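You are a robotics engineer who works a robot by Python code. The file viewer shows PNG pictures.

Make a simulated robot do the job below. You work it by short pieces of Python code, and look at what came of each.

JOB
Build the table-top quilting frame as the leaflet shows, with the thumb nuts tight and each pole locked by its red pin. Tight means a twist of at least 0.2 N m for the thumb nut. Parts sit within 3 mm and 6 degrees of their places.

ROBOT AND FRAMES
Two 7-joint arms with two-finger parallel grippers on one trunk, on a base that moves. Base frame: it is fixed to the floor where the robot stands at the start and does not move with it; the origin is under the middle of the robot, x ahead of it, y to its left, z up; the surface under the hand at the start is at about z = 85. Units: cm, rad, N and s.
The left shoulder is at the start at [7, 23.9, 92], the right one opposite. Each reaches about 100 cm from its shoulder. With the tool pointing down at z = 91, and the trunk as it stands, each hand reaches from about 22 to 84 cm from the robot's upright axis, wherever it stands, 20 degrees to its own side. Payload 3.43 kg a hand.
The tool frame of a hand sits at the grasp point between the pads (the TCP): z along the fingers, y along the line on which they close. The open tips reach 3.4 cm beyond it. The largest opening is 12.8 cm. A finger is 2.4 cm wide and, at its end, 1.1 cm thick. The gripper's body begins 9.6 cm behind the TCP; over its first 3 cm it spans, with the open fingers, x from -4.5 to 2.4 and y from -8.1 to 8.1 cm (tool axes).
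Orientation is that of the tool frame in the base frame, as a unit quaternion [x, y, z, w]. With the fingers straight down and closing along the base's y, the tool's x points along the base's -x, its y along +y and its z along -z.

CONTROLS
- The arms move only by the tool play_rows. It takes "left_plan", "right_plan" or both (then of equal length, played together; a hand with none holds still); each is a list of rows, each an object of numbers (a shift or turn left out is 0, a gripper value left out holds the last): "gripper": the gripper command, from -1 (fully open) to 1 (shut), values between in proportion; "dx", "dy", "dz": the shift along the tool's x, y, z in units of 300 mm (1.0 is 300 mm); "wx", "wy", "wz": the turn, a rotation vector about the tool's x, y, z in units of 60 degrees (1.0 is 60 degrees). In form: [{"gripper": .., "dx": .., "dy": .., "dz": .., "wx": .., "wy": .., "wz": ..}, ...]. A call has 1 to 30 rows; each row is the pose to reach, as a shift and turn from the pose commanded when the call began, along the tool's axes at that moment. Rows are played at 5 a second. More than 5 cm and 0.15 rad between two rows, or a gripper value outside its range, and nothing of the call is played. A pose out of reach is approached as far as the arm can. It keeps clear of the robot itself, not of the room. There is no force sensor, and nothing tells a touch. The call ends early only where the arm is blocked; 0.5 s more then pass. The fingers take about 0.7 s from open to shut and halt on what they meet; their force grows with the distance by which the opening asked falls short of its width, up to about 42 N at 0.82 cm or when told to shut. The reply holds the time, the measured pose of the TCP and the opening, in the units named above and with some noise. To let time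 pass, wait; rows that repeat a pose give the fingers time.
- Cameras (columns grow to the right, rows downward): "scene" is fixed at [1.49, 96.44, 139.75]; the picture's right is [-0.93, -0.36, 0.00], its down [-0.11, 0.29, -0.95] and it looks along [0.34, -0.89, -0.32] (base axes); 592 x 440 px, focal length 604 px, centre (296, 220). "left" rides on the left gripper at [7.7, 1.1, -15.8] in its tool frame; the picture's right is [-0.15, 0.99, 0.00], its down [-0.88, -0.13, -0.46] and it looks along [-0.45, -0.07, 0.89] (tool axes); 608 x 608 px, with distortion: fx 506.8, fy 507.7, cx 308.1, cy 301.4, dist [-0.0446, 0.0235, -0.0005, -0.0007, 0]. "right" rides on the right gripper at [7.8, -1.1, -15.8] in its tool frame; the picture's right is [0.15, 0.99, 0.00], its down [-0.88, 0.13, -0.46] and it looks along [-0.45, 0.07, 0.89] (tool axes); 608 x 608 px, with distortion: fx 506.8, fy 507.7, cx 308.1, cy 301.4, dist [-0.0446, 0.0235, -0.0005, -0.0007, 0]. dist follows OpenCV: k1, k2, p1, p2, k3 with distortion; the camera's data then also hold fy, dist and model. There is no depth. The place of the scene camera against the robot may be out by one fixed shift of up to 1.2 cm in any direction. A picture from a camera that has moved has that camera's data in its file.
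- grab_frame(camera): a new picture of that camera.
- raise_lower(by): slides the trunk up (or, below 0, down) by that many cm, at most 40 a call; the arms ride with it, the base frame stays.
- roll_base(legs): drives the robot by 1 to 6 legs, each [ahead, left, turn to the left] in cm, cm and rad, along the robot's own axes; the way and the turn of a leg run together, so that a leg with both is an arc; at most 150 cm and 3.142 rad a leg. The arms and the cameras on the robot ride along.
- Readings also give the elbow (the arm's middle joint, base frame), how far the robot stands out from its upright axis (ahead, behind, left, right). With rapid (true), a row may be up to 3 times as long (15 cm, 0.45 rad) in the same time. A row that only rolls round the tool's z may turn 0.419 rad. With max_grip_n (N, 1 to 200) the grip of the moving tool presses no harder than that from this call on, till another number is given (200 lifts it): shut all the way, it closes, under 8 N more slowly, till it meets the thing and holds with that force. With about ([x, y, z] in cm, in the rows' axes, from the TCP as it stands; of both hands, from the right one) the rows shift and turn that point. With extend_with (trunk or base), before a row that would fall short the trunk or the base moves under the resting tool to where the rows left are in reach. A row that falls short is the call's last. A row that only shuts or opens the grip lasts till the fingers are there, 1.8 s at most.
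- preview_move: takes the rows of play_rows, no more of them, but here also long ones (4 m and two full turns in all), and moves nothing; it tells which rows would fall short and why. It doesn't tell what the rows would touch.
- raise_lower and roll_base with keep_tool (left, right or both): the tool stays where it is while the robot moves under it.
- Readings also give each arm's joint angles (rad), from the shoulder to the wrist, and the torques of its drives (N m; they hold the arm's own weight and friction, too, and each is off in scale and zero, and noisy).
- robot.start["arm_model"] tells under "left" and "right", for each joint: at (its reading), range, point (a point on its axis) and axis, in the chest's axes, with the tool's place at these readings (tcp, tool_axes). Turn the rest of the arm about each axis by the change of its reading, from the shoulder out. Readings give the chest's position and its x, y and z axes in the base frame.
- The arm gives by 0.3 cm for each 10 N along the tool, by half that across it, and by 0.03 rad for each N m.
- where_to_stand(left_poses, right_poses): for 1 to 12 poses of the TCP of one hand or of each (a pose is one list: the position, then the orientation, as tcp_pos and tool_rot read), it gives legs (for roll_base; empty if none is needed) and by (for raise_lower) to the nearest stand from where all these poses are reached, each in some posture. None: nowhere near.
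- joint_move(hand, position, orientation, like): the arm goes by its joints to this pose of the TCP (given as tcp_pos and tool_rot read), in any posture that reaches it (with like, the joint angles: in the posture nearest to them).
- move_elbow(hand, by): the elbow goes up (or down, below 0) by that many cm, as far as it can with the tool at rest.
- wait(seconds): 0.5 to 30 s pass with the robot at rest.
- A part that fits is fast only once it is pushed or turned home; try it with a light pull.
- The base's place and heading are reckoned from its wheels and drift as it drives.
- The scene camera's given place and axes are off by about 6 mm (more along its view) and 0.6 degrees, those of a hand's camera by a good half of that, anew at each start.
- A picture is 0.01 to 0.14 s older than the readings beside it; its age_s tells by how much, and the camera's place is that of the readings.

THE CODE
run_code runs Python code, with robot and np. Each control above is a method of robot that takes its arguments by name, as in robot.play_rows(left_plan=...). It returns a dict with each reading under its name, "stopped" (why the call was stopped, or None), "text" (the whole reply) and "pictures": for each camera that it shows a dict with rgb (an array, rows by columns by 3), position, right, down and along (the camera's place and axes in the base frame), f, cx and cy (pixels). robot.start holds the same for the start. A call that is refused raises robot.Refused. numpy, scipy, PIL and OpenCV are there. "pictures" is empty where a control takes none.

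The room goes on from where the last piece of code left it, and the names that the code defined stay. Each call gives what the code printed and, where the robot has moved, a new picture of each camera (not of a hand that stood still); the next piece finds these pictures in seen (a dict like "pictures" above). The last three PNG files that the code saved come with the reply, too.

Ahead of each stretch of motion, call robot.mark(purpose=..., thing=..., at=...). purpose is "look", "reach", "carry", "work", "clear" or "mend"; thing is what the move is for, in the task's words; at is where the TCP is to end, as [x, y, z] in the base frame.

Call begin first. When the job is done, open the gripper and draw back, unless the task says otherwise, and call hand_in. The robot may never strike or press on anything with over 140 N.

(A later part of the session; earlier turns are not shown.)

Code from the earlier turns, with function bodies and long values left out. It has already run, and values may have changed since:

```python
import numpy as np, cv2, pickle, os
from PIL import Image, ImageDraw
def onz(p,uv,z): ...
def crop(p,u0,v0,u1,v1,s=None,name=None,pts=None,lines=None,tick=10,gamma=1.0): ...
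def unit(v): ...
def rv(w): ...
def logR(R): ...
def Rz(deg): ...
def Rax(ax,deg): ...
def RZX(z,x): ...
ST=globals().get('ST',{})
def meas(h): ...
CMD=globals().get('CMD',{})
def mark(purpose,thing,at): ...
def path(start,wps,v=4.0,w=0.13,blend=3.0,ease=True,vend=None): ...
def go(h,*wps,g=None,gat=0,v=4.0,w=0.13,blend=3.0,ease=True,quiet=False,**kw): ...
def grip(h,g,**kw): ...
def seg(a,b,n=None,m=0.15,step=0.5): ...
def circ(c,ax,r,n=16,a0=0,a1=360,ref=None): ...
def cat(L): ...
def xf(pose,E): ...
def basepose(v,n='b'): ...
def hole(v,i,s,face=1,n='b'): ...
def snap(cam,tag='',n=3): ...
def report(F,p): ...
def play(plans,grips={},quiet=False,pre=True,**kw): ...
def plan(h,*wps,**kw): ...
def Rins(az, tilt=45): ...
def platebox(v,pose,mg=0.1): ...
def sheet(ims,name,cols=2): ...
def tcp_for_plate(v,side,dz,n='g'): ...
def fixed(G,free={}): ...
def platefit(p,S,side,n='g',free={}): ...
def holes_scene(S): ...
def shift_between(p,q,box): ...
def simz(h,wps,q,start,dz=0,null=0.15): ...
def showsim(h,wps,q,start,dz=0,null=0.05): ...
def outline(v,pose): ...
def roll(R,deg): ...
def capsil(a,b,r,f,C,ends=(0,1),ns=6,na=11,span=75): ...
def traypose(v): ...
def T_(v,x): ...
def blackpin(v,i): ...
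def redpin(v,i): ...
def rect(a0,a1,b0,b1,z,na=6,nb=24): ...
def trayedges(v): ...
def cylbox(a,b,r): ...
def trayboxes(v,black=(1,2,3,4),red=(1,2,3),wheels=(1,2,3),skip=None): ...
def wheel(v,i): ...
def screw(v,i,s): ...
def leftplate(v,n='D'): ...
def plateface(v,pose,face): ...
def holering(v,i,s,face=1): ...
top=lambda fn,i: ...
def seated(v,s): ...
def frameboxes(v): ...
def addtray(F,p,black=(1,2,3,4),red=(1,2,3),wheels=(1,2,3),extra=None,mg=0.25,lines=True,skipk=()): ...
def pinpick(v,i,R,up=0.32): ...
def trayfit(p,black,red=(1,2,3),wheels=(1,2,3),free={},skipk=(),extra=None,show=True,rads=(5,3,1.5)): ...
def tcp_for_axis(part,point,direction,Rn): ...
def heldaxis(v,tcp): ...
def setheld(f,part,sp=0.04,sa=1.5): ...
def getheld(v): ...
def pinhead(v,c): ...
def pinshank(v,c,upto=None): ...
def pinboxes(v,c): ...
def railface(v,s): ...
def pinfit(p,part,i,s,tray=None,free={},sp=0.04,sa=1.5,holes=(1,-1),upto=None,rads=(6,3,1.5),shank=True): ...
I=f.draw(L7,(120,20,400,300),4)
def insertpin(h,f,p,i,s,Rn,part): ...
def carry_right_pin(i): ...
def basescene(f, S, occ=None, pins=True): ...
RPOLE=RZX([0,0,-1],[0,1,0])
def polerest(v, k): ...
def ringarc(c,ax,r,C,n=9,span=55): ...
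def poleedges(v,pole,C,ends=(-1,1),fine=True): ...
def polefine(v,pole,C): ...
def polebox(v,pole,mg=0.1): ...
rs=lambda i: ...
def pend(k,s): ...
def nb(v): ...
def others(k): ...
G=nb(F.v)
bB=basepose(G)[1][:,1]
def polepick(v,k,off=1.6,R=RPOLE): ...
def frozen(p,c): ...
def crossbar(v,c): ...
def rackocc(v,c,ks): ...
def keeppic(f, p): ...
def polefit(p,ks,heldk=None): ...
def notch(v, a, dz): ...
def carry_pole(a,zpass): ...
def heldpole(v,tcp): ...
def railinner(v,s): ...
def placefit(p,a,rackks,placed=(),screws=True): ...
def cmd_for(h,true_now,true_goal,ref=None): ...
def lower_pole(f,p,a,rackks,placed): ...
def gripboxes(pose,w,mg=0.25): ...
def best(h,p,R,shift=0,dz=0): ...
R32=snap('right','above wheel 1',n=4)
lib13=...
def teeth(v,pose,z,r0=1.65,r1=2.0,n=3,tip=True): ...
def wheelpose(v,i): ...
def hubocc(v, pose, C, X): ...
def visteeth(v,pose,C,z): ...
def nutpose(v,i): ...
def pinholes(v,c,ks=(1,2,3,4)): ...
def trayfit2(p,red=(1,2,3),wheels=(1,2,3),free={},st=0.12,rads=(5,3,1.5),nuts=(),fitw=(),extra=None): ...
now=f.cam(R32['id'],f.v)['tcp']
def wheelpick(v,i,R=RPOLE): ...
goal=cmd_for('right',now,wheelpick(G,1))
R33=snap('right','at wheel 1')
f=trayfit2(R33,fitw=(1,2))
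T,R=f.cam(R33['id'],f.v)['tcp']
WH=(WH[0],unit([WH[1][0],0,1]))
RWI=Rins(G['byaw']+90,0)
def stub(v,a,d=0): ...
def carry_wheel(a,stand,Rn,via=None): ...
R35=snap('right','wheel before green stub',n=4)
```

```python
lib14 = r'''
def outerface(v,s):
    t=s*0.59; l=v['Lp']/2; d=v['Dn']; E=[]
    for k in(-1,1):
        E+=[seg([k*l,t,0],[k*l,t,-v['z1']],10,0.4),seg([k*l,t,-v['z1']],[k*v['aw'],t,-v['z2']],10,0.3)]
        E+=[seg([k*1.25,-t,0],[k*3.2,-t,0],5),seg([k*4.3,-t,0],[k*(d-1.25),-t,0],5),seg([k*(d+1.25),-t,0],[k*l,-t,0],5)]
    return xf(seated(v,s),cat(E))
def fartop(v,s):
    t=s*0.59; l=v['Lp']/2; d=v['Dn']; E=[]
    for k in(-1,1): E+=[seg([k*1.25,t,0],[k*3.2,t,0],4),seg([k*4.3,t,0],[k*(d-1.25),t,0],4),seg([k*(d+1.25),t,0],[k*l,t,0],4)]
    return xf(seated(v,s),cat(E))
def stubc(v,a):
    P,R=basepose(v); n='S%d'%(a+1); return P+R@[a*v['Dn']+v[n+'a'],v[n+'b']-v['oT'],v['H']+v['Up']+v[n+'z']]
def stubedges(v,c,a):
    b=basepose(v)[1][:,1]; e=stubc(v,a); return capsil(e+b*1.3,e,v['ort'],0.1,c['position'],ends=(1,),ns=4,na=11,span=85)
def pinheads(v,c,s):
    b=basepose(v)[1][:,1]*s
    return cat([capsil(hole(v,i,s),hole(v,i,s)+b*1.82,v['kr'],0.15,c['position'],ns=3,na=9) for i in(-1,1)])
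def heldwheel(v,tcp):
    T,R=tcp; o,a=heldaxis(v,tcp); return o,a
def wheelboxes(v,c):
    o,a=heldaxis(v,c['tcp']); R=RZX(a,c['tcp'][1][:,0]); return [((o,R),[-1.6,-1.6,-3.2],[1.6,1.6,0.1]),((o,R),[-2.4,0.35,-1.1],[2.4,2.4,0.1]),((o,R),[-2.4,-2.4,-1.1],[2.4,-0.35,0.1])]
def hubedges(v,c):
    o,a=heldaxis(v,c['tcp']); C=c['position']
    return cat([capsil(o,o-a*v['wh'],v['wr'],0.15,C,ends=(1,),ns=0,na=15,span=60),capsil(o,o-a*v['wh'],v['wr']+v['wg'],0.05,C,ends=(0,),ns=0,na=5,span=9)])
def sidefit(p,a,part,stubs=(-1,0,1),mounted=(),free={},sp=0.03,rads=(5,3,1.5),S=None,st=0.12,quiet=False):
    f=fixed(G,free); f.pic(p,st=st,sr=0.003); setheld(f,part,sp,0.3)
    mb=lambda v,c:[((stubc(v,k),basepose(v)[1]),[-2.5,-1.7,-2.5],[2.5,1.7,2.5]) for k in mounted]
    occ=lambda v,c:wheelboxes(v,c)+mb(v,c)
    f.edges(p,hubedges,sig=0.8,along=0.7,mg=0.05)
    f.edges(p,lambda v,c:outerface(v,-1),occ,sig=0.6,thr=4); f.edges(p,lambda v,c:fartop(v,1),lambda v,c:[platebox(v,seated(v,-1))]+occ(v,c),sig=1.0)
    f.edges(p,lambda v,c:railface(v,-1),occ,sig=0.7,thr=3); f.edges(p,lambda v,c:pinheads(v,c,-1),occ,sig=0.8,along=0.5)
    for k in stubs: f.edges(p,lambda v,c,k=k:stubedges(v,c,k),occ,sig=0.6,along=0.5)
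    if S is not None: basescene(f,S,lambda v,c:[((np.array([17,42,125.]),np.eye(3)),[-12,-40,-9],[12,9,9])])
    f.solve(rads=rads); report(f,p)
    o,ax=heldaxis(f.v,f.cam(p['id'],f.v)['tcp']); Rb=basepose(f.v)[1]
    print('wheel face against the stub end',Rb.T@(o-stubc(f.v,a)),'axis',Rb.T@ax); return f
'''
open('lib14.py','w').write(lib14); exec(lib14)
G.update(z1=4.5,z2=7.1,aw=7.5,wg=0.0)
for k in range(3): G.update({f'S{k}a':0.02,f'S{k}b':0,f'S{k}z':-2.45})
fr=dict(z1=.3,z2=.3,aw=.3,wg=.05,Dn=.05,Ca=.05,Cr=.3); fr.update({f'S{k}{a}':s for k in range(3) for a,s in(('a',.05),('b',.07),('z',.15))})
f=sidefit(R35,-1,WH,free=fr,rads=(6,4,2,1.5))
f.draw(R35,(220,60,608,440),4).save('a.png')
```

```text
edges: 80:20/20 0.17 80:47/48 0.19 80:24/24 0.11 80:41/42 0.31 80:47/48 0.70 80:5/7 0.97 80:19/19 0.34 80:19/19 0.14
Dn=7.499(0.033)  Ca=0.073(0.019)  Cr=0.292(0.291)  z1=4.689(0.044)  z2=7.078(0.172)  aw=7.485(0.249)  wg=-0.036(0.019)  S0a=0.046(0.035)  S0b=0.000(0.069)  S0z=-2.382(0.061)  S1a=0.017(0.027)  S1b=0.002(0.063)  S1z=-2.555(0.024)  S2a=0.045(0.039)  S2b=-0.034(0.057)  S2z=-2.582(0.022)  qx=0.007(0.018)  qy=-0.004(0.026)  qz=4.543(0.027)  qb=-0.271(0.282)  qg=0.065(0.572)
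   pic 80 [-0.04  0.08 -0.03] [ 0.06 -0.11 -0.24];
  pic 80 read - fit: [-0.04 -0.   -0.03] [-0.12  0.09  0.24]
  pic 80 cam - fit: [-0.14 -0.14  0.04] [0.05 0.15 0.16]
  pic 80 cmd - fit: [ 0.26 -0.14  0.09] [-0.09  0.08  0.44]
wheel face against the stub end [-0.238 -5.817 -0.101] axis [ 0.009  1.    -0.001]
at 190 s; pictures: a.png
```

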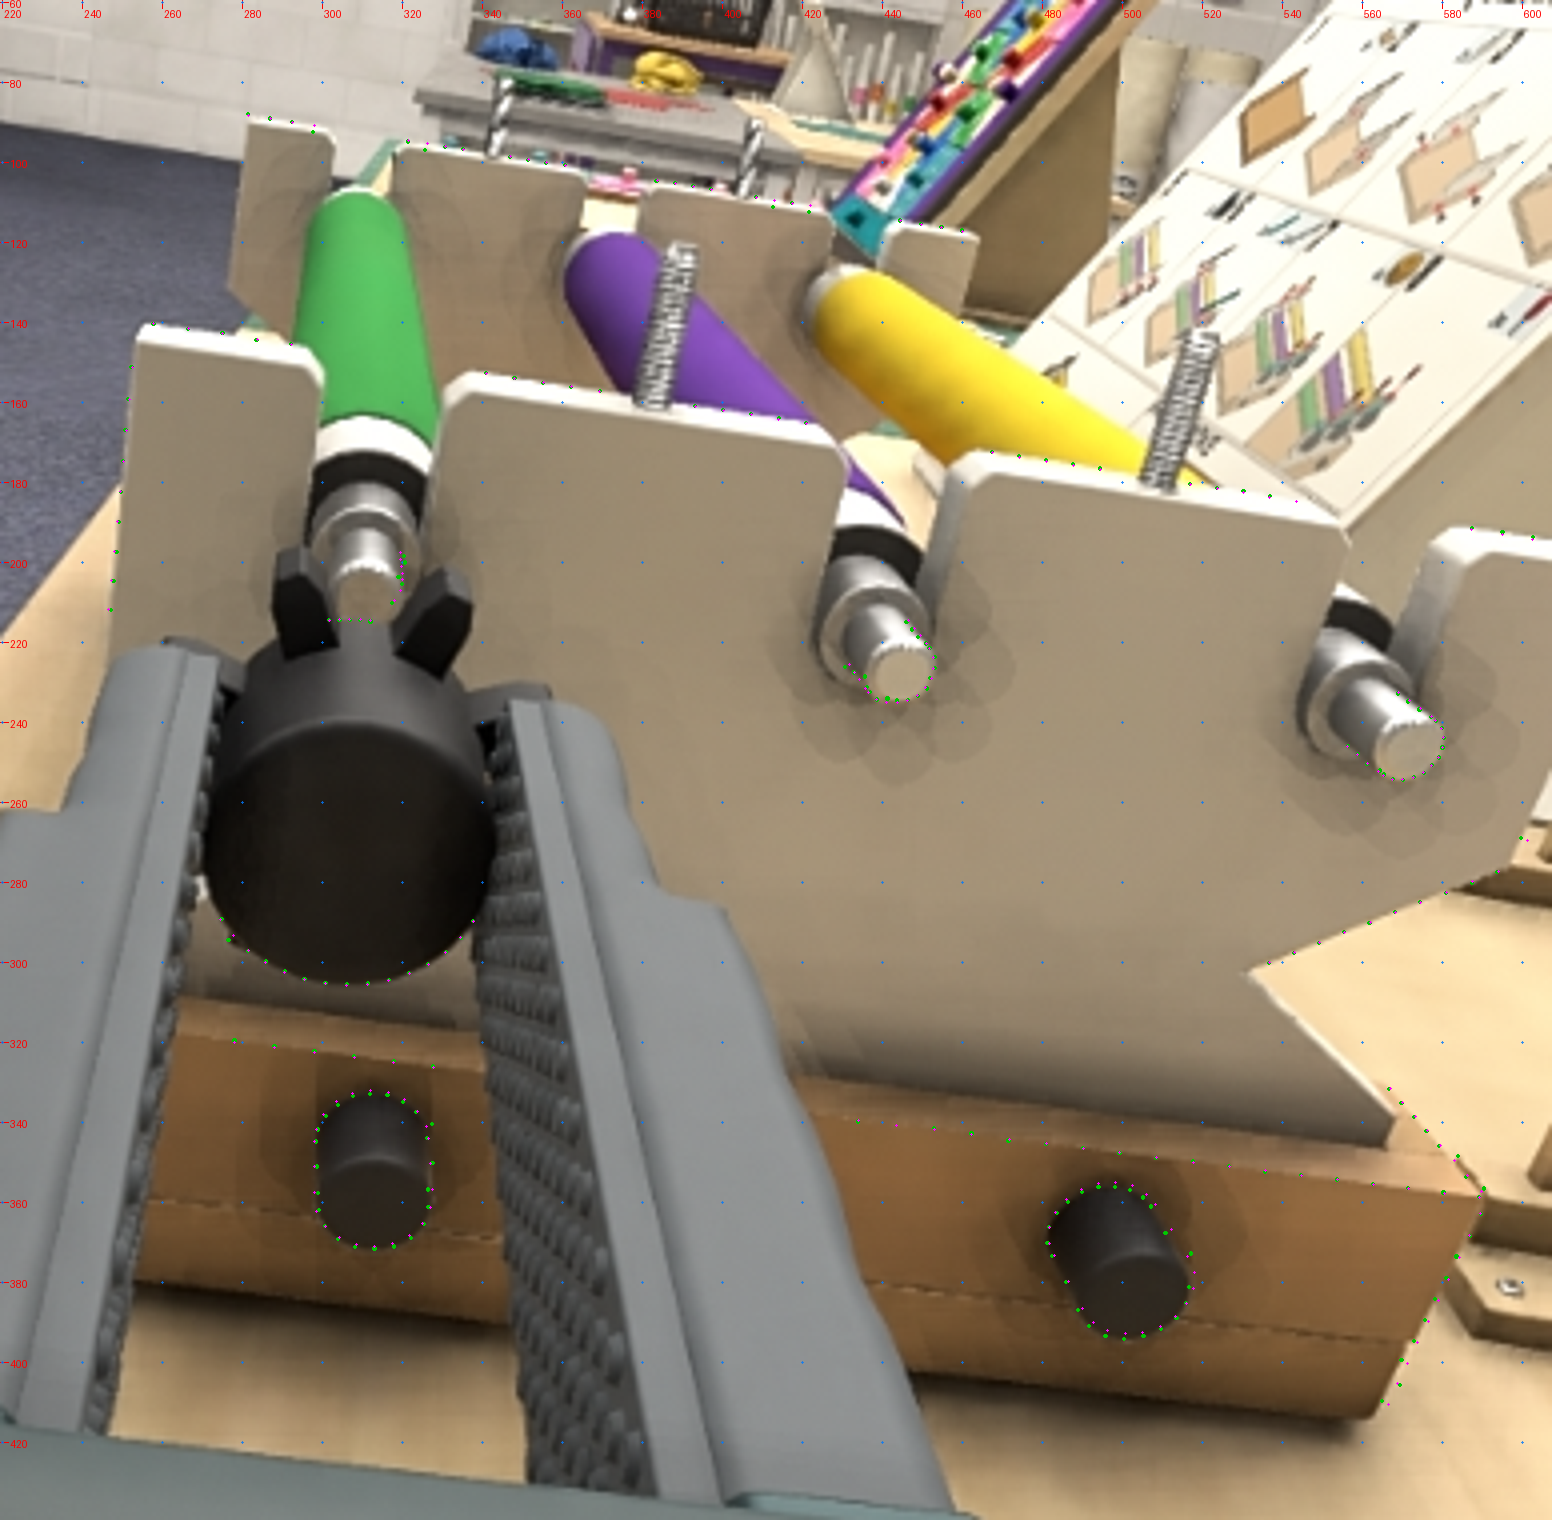

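```python
for k in('z1','z2','aw','wg','Ca','S1a','S2a','S1z','S2z'): G[k]=f.v[k]
G.update(S0a=0.035,S0z=-2.56,Zp=-2.56)
WH=(getheld(f.v)[0],WH[1])
def wheel_at(f,p,a,d,Rn):
    return cmd_for('right',f.cam(p['id'],f.v)['tcp'],tcp_for_axis(WH,stubc(f.v,a)*[1,1,0]+[0,0,stubc(G,a)[2]]-bB*d,bB,Rn),p)
f.v['S0a']=0.035
go('right',wheel_at(f,R35,-1,0.4,RWI),v=1.6)
R36=snap('right','wheel at green stub',n=4); S20=snap('scene','',n=6)
f=sidefit(R36,-1,WH,stubs=(0,1),rads=(4,2,1.5),sp=0.02)
f.draw(R36,(220,60,608,440),3).save('a.png')
```

```text
right t=191.8 tcp [ 36.18 -54.84  97.41] err [-0.31  0.13 -0.06] [ 0.29 -0.03 -0.19] width 2.78 q [ 0.88  1.36 -1.59  1.46 -0.05  1.54 -2.28] stopped None
edges: 81:20/20 0.18 81:38/38 0.15 81:24/24 0.15 81:21/21 0.12 81:31/33 0.81 81:19/19 0.47 81:1/1 0.15
qx=0.016(0.013)  qy=-0.002(0.025)  qz=4.545(0.018)  qb=-0.116(0.265)  qg=0.006(0.571)
   pic 81 [ 0.04 -0.04 -0.17] [ 0.29 -0.03 -0.03];
  pic 81 read - fit: [-0.14  0.14  0.14] [-0.23 -0.01 -0.05]
  pic 81 cam - fit: [-0.18 -0.07  0.18] [-0.26  0.07  0.1 ]
  pic 81 cmd - fit: [0.17 0.01 0.2 ] [-0.52  0.03  0.14]
wheel face against the stub end [ 0.056 -0.555 -0.068] axis [-0.005  1.     0.008]
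at 192 s; pictures: scene, right, a.png
```

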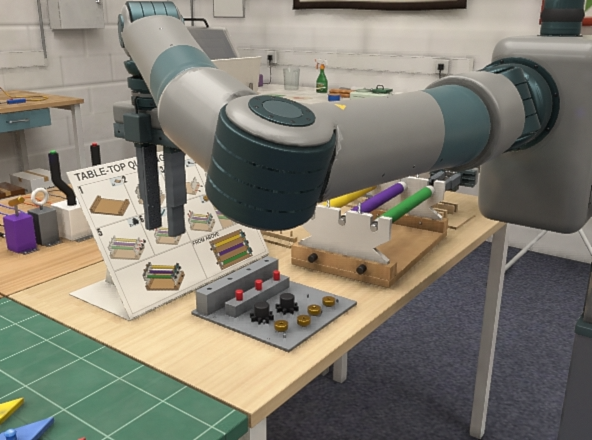

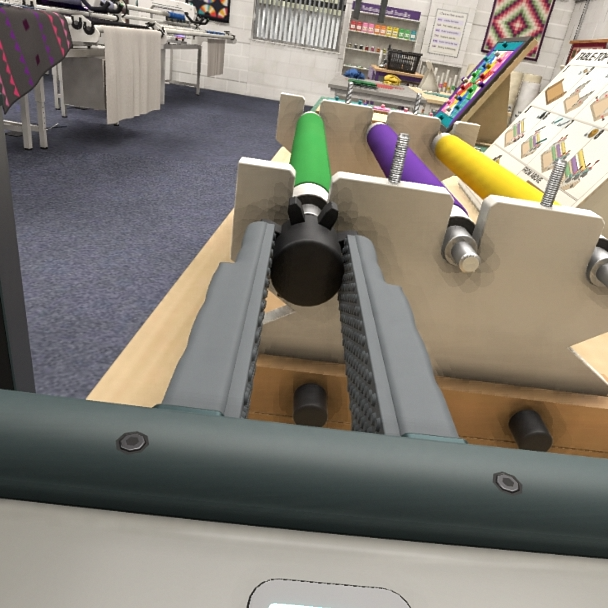

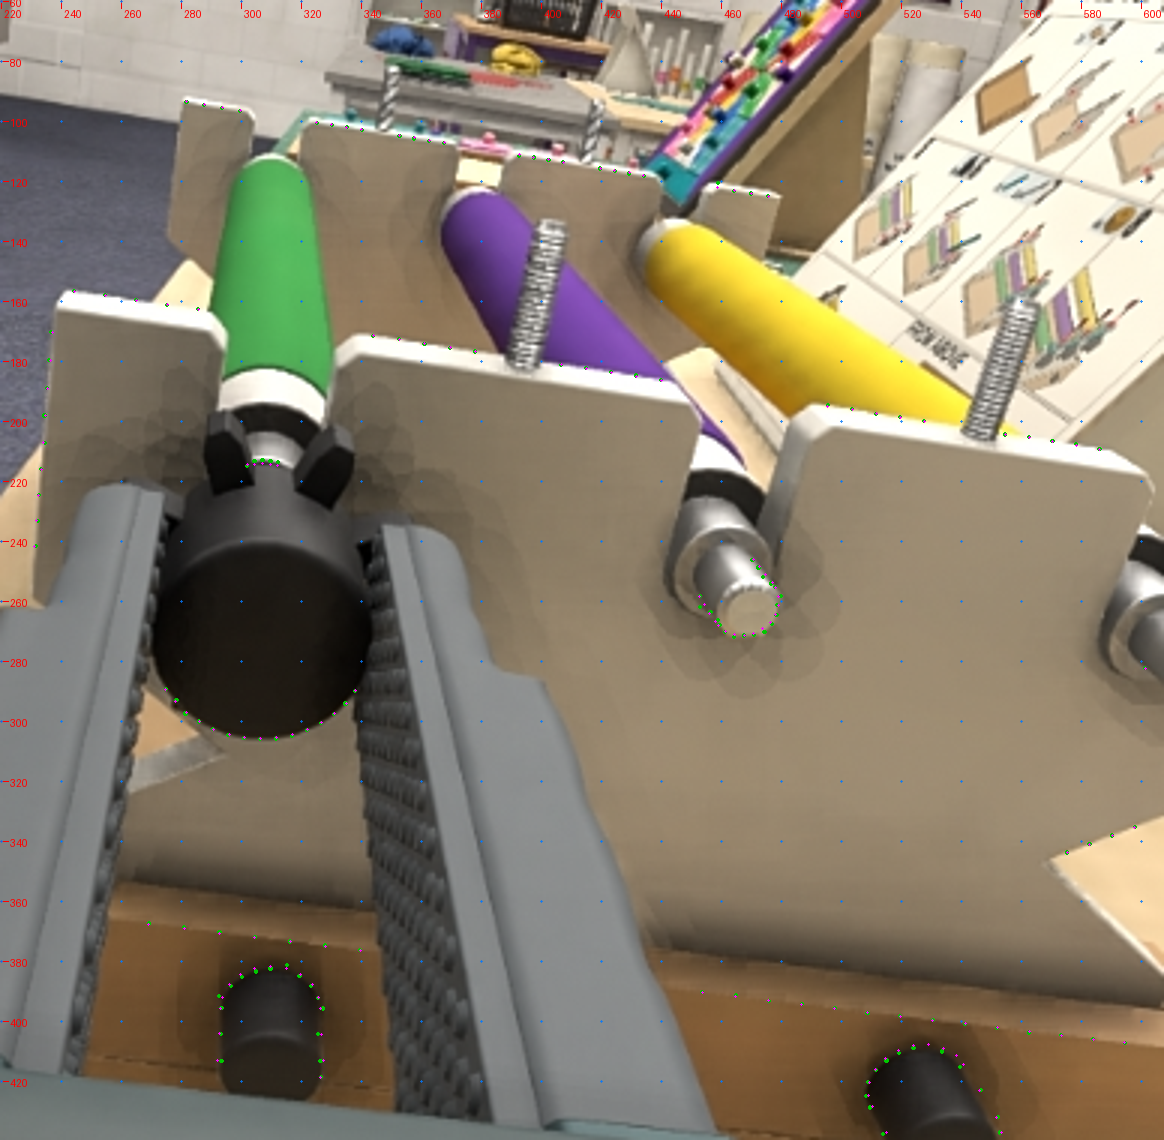

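```python
fw,pw=f,R36; mark('work','wheel',wheel_at(fw,pw,-1,-1.6,RWI)[0])
go('right',wheel_at(fw,pw,-1,0.15,RWI),wheel_at(fw,pw,-1,-0.7,RWI),v=0.4,blend=0)
R37=snap('right','wheel on green stub',n=4); S21=snap('scene','',n=6)
print('frame shift',shift_between(S20,S21,(290,240,420,290)),ST['right_joint torques'])
f=sidefit(R37,-1,WH,stubs=(0,),rads=(5,3,1.5),sp=0.03)
```

```text
right t=193.0 tcp [ 36.07 -53.73  97.51] err [-0.24 -0.01 -0.07] [ 0.22 -0.13 -0.4 ] width 2.78 q [ 0.88  1.37 -1.59  1.51 -0.05  1.49 -2.28] stopped None
frame shift (array([-0.02 , -0.002], dtype=float32), 0.9998854303354501) [10.99, 12.0, 8.47, 1.12, 1.03, 0.7, 0.11]
edges: 83:20/20 0.11 83:39/39 0.19 83:24/24 0.29 83:20/21 0.21 83:21/23 0.64 83:18/19 0.44
qx=0.005(0.015)  qy=-0.005(0.025)  qz=4.546(0.027)  qb=-0.184(0.268)  qg=0.109(0.570)
   pic 83 [ 0.03  0.03 -0.12] [ 0.09 -0.05 -0.01];
  pic 83 read - fit: [-0.1  -0.01  0.1 ] [-0.09  0.04 -0.08]
  pic 83 cam - fit: [-0.15 -0.12  0.07] [ 0.02 -0.    0.01]
  pic 83 cmd - fit: [ 0.14 -0.    0.18] [-0.31  0.17  0.32]
wheel face against the stub end [0.049 0.713 0.005] axis [ 0.005  1.    -0.005]
at 193 s; pictures: scene, right
```

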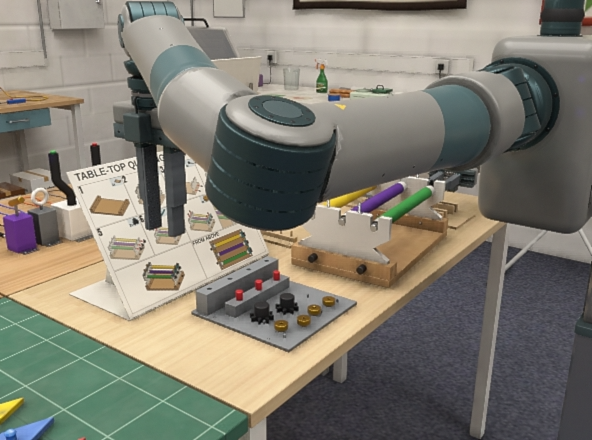

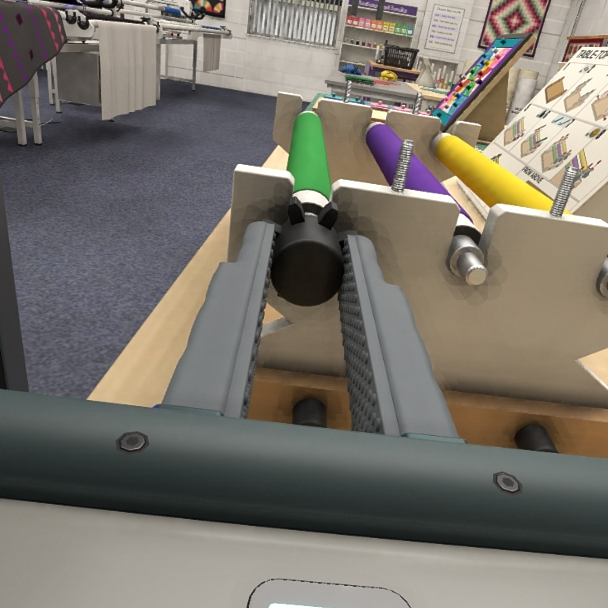

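```python
go('right',wheel_at(fw,pw,-1,-2.0,RWI),v=0.35)
R38=snap('right','wheel pushed',n=4); S22=snap('scene','',n=6)
print('frame shift',shift_between(S20,S22,(290,240,420,290)),ST['right_joint torques'])
f=sidefit(R38,-1,WH,stubs=(0,),rads=(7,4,1.5),sp=0.03)
sheet([f.draw(R38,(220,60,608,440),3),crop(R38,270,170,350,260,s=8,gamma=0.7)],'a.png')
```

```text
right t=194.4 tcp [ 36.01 -52.42  97.62] err [-0.2   0.    0.04] [ 0.24 -0.24 -0.74] width 2.78 q [ 0.87  1.37 -1.58  1.55 -0.05  1.45 -2.28] stopped None
frame shift (array([-0.034,  0.058], dtype=float32), 0.998428139901072) [10.8, 10.66, 8.36, 2.8, 0.83, 0.89, 0.0]
edges: 85:20/20 0.07 85:33/36 0.28 85:24/24 0.23 85:19/21 0.25 85:13/13 0.60 85:11/19 0.90
qx=0.010(0.015)  qy=-0.002(0.025)  qz=4.547(0.027)  qb=-0.171(0.268)  qg=0.042(0.569)
   pic 85 [ 0.   -0.44  0.22] [-0.23  0.03 -0.21];
  pic 85 read - fit: [-0.06  0.47 -0.19] [ 0.26 -0.07  0.04]
  pic 85 cam - fit: [-0.12  0.35 -0.24] [ 0.28 -0.05  0.21]
  pic 85 cmd - fit: [ 0.14  0.46 -0.23] [0.02 0.18 0.78]
wheel face against the stub end [0.048 1.55  0.392] axis [ 0.012  1.    -0.01 ]
at 194 s; pictures: scene, right, a.png
```

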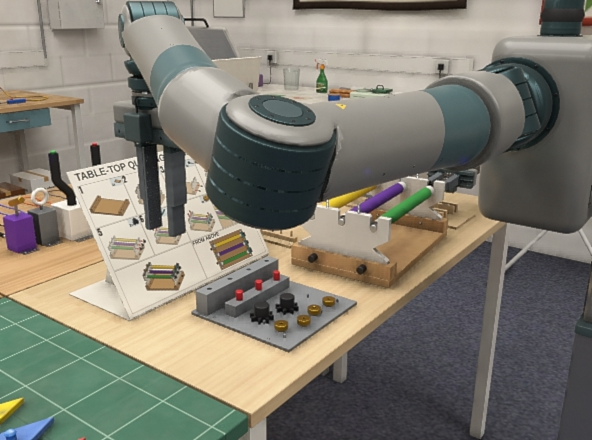

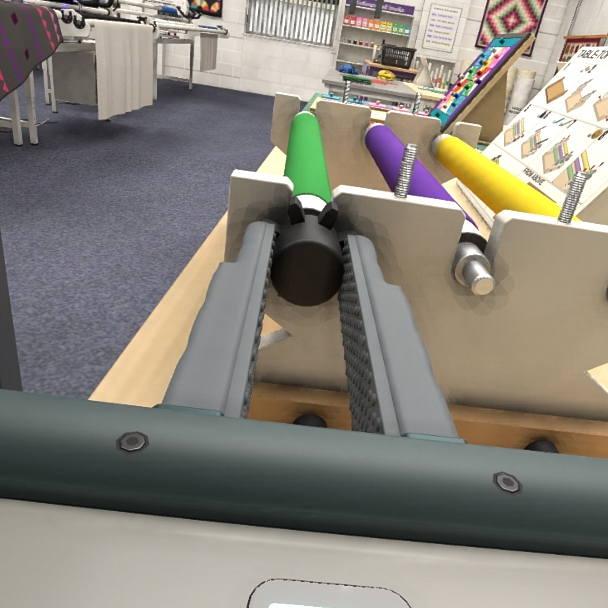

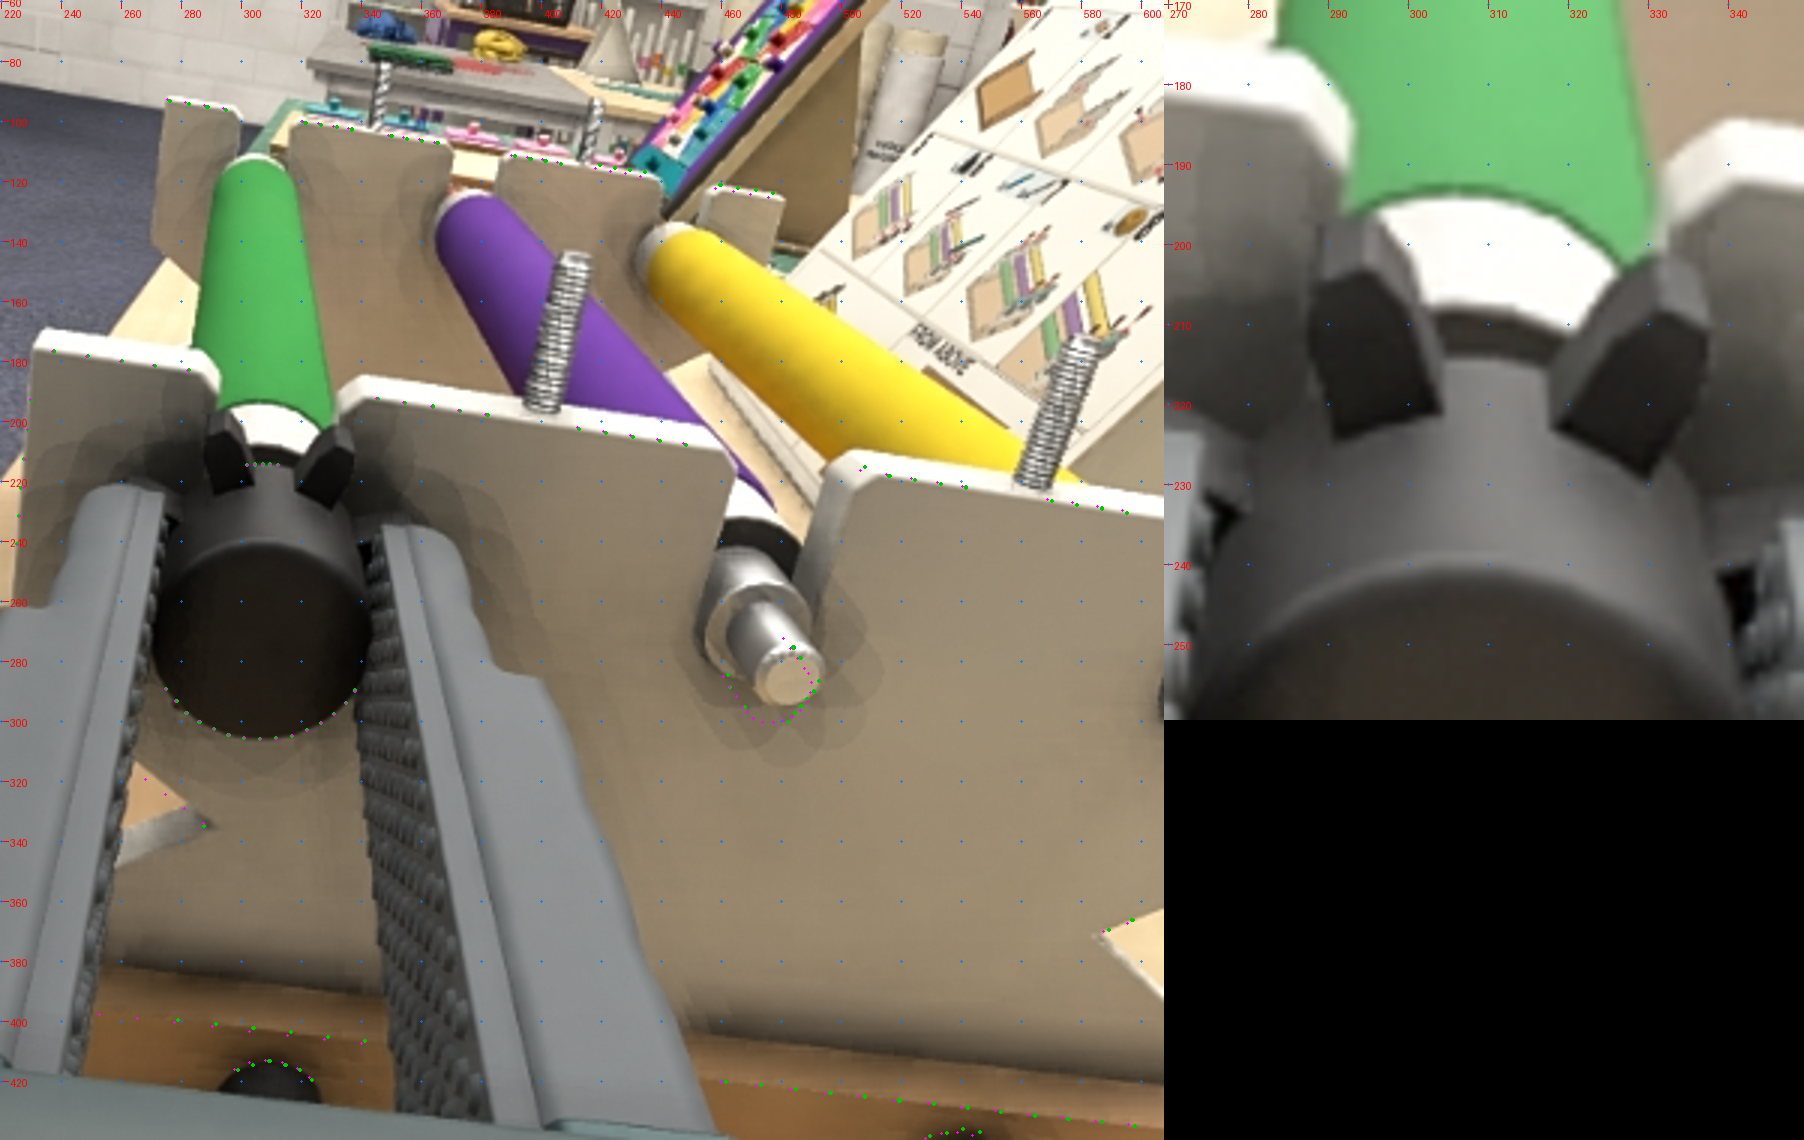

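```python
for p in(R36,R37,R38):
    f=sidefit(p,-1,WH,stubs=(0,),rads=(2.5,2,1.5),sp=0.02,free=dict(Cr=1.0,Dr=1.0,S1b=0.1,S1z=0.02))
sheet([f.draw(R38,(220,60,608,440),3),crop(S20,290,195,400,240,s=6),crop(S22,290,195,400,240,s=6)],'a.png',1)
```

```text
edges: 81:20/20 0.19 81:38/38 0.14 81:24/24 0.09 81:21/21 0.12 81:31/33 0.84 81:19/19 0.41
Cr=0.255(0.270)  Dr=-0.247(0.995)  S1b=-0.055(0.037)  S1z=-2.559(0.013)  qx=0.017(0.013)  qy=-0.002(0.025)  qz=4.545(0.018)  qb=-0.111(0.264)  qg=0.000(0.571)
   pic 81 [ 0.05 -0.05 -0.17] [ 0.29 -0.02  0.02];
  pic 81 read - fit: [-0.15  0.15  0.14] [-0.24 -0.02 -0.1 ]
  pic 81 cam - fit: [-0.19 -0.06  0.18] [-0.27  0.06  0.05]
  pic 81 cmd - fit: [0.16 0.02 0.2 ] [-0.53  0.02  0.09]
wheel face against the stub end [ 0.061 -0.564 -0.066] axis [-0.006  1.     0.008]
edges: 83:20/20 0.09 83:39/39 0.15 83:24/24 0.22 83:20/21 0.22 83:20/23 0.66 83:19/19 0.45
Cr=0.195(0.260)  Dr=-0.061(0.995)  S1b=-0.006(0.035)  S1z=-2.560(0.013)  qx=0.007(0.012)  qy=-0.006(0.025)  qz=4.545(0.018)  qb=-0.176(0.260)  qg=0.086(0.569)
   pic 83 [ 0.03  0.03 -0.12] [ 0.07 -0.05  0.  ];
  pic 83 read - fit: [-0.1  -0.01  0.1 ] [-0.08  0.04 -0.09]
  pic 83 cam - fit: [-0.15 -0.12  0.07] [0.04 0.   0.  ]
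  pic 83 cmd - fit: [ 0.14 -0.    0.18] [-0.29  0.17  0.3 ]
wheel face against the stub end [0.046 0.711 0.006] axis [ 0.004  1.    -0.005]
edges: 85:20/20 0.08 85:31/36 0.10 85:24/24 0.08 85:3/20 1.15 85:6/9 1.00 85:9/19 0.64
Cr=-0.416(0.786)  Dr=-0.002(0.995)  S1b=0.054(0.049)  S1z=-2.537(0.016)  qx=0.010(0.012)  qy=-0.002(0.025)  qz=4.546(0.018)  qb=-0.179(0.259)  qg=0.040(0.569)
   pic 85 [-0.04 -0.11  0.11] [-0.1  -0.03 -0.03];
  pic 85 read - fit: [-0.02  0.14 -0.09] [ 0.13 -0.02 -0.14]
  pic 85 cam - fit: [-0.08  0.02 -0.14] [ 0.15 -0.    0.03]
  pic 85 cmd - fit: [ 0.18  0.14 -0.12] [-0.11  0.23  0.6 ]
wheel face against the stub end [0.019 1.878 0.294] axis [ 0.009  1.    -0.008]
at 194 s; pictures: a.png
```

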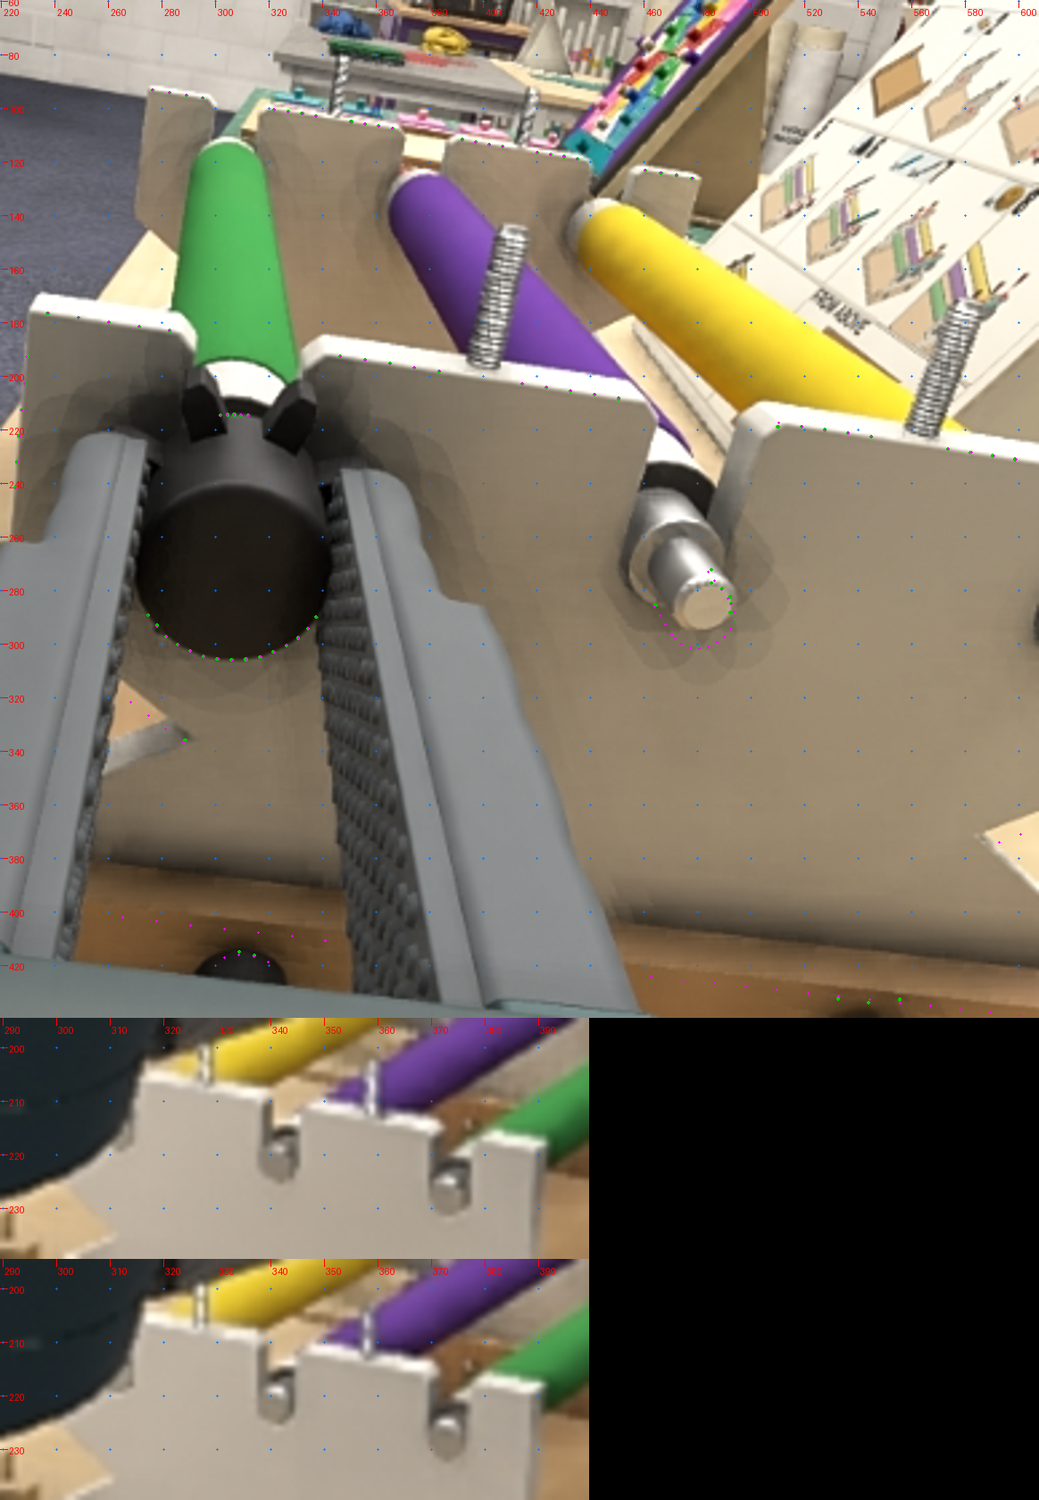

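```python
import inspect
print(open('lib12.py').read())
R39=snap('right','wheel1 on',3); S23=snap('scene','wheel1 on',3)
print(R39['id'],S23['id'],R39['tcp'][0],CMD['right'][0],meas('right')[0],WH)
Image.fromarray(R39['rgb']).resize((1216,1216),Image.LANCZOS).save('a.png')
Image.fromarray(S23['rgb']).resize((1776,1320),Image.LANCZOS).save('b.png')
```

```text
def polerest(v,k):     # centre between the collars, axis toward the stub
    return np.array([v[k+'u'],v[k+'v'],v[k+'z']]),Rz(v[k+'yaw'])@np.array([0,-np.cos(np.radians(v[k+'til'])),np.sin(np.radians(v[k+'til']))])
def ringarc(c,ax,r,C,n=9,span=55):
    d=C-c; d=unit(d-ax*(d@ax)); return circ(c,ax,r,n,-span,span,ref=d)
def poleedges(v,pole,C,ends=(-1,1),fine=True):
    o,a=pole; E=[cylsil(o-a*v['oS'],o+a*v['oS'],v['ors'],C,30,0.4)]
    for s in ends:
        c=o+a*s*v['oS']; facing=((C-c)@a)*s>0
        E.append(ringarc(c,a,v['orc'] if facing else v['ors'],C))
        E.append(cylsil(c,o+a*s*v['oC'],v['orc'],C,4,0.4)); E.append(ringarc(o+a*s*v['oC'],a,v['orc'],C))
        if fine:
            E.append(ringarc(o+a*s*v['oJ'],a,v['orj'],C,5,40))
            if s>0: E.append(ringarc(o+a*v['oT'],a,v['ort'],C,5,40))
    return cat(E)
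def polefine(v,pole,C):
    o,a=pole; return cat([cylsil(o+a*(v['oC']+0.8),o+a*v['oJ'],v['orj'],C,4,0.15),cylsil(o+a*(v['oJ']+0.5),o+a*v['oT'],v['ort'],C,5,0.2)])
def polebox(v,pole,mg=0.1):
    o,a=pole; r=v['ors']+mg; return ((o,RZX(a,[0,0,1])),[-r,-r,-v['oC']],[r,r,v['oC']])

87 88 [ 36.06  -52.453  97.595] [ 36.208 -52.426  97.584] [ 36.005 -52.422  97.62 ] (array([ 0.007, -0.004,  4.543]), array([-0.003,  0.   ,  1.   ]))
at 194 s; pictures: a.png, b.png
```

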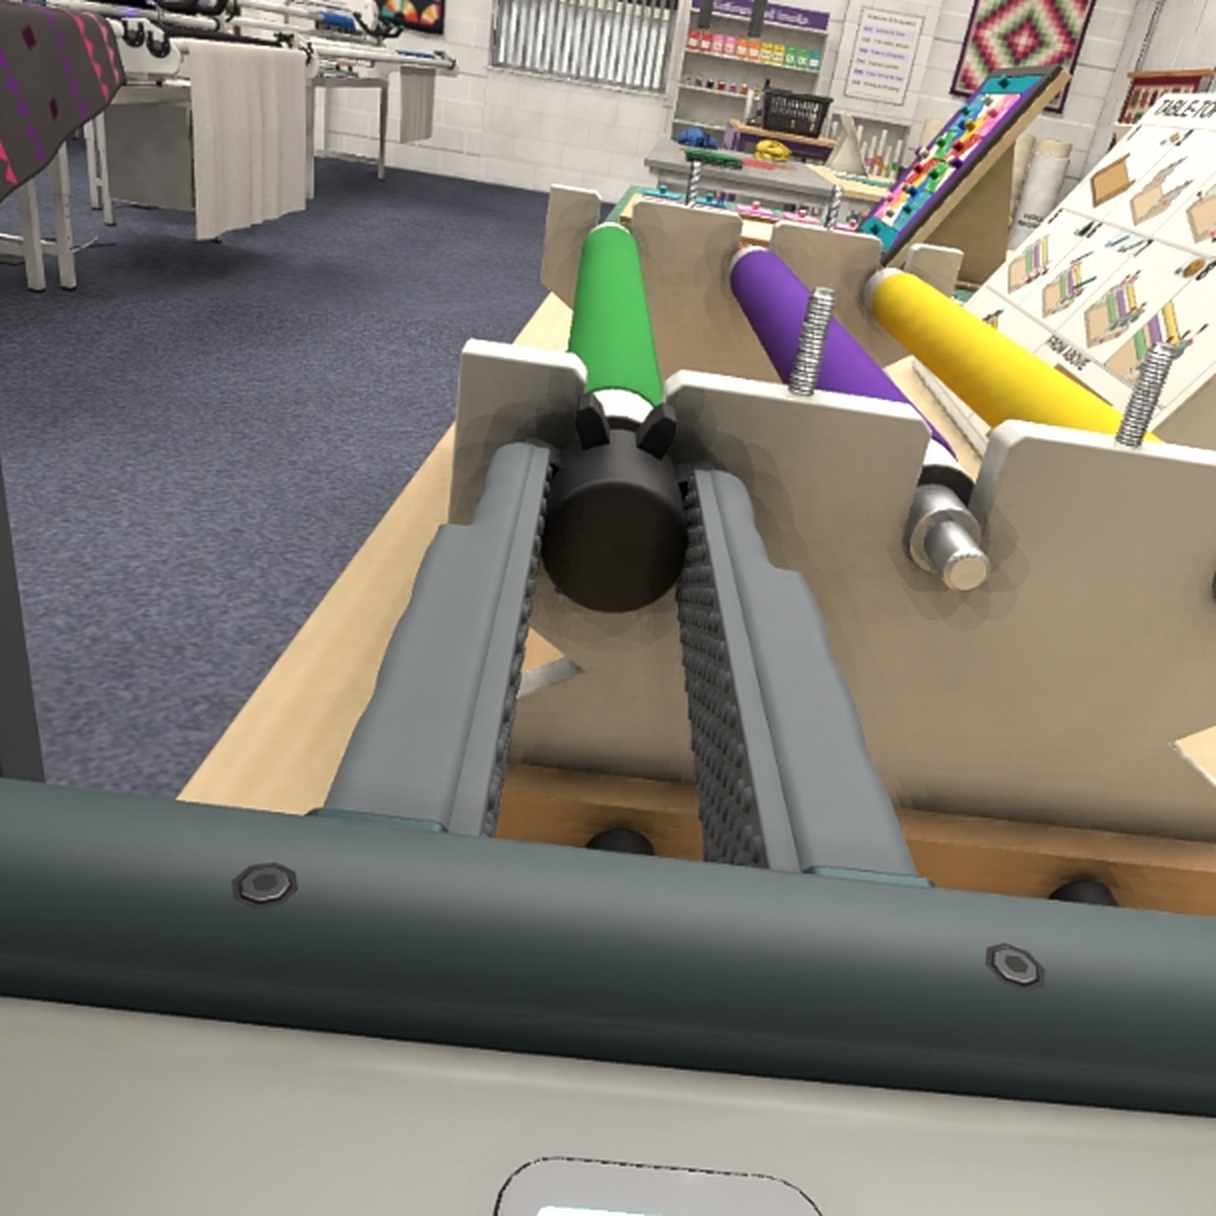

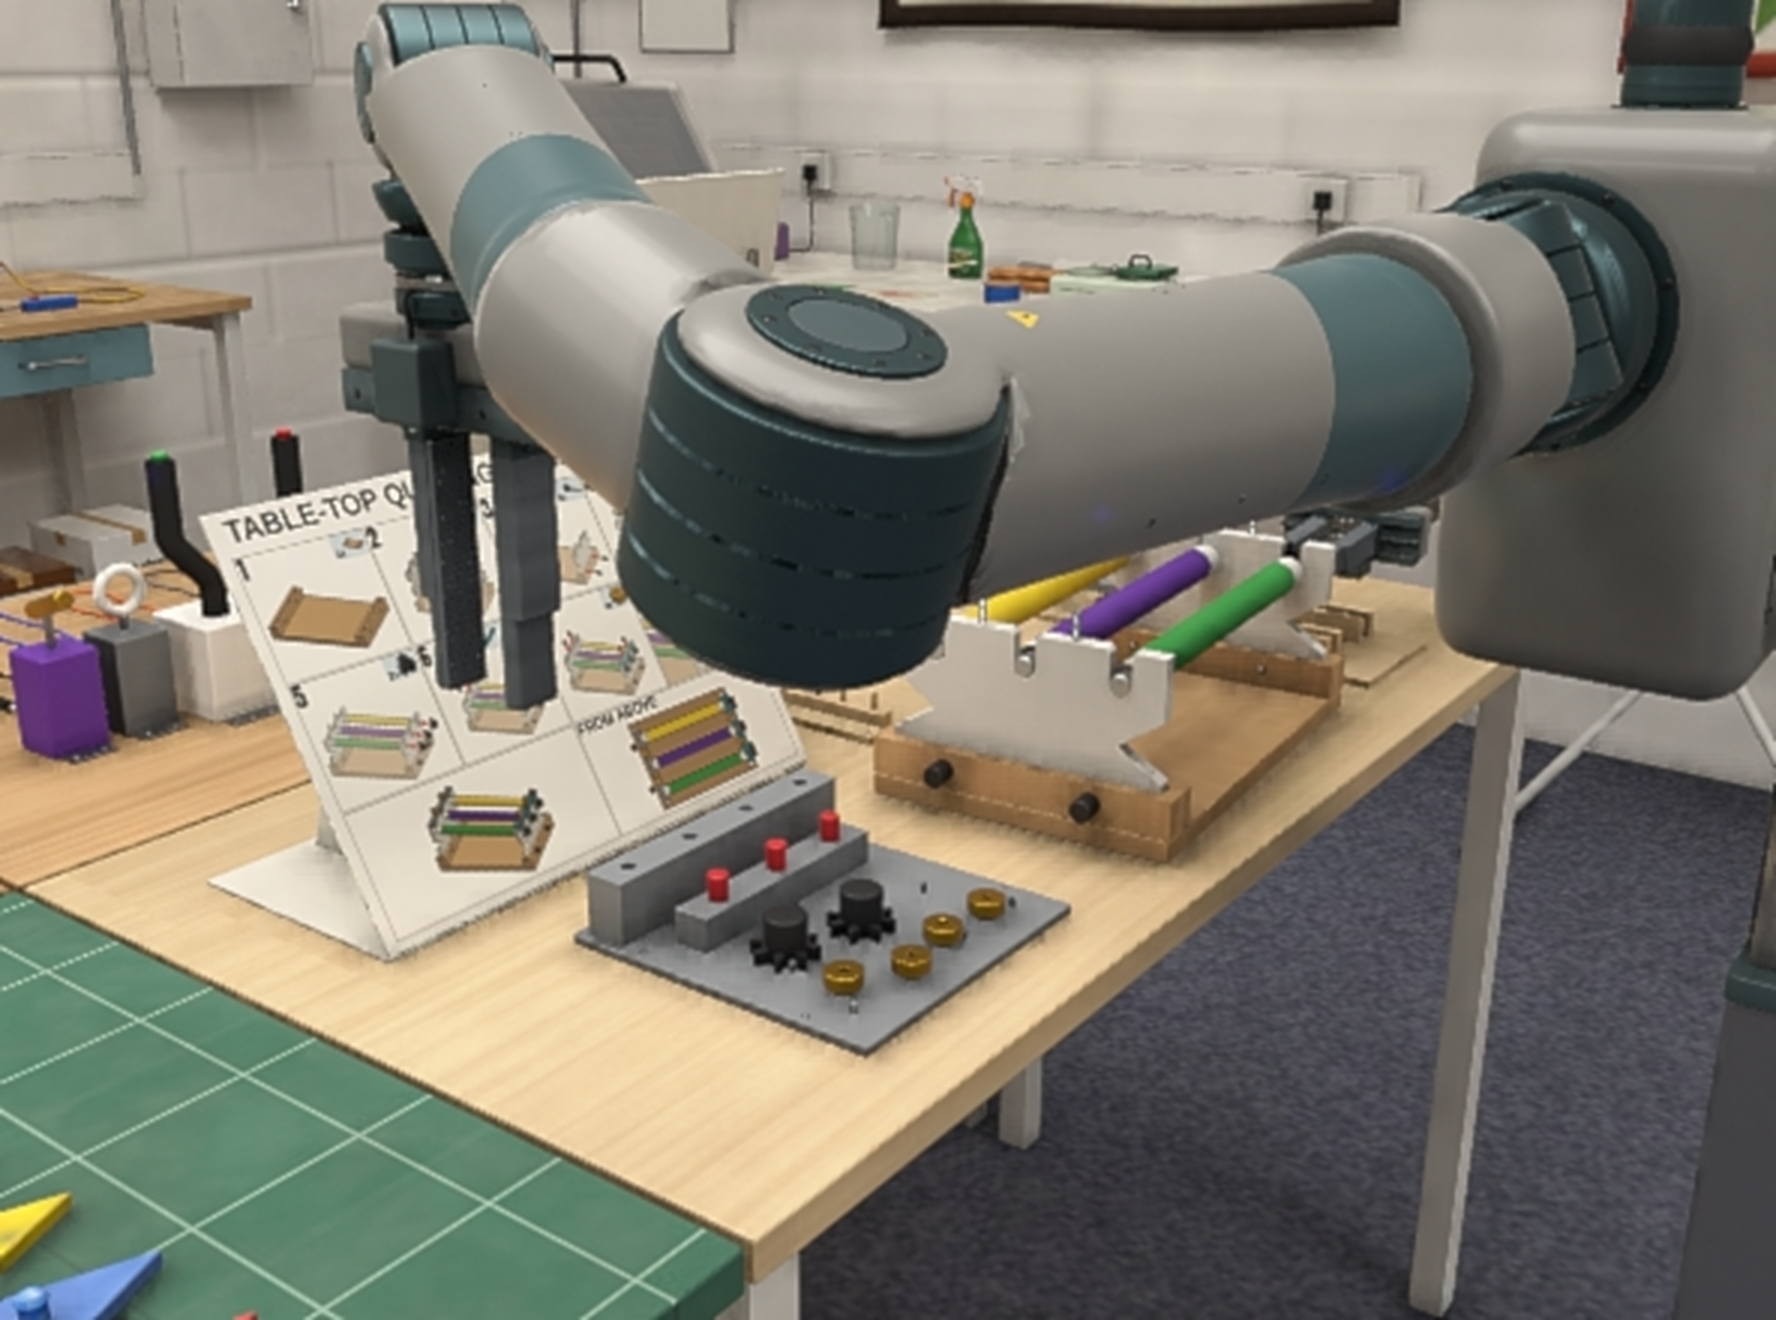

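```python
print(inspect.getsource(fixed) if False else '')
f=sidefit(R39,-1,WH,stubs=(0,),rads=(3,2,1.5))
I=f.draw(R39['id'],box=(215,130,608,460)) if hasattr(f,'draw') else None
print([m for m in dir(f) if not m.startswith('_')])
if I: I.save('a.png')
```

```text
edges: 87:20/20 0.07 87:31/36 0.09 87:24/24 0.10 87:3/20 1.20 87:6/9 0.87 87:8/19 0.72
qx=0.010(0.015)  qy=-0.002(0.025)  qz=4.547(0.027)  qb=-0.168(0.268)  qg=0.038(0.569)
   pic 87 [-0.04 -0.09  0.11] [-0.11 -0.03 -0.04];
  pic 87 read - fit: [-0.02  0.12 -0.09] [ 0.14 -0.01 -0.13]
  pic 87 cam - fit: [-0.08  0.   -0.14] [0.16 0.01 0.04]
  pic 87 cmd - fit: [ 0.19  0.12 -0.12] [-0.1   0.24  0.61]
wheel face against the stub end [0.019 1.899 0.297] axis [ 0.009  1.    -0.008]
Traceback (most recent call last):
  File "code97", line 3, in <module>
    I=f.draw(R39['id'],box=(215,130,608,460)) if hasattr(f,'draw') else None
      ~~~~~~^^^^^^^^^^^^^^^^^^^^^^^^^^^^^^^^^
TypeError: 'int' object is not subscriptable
at 194 s; pictures: none, as the robot has not moved
```

```python
f.draw(R39,box=(215,130,608,460)).save('a.png')
crop(R39,260,170,380,310,s=9,gamma=0.6).save('b.png')
```

```text
at 194 s; pictures: a.png, b.png
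```

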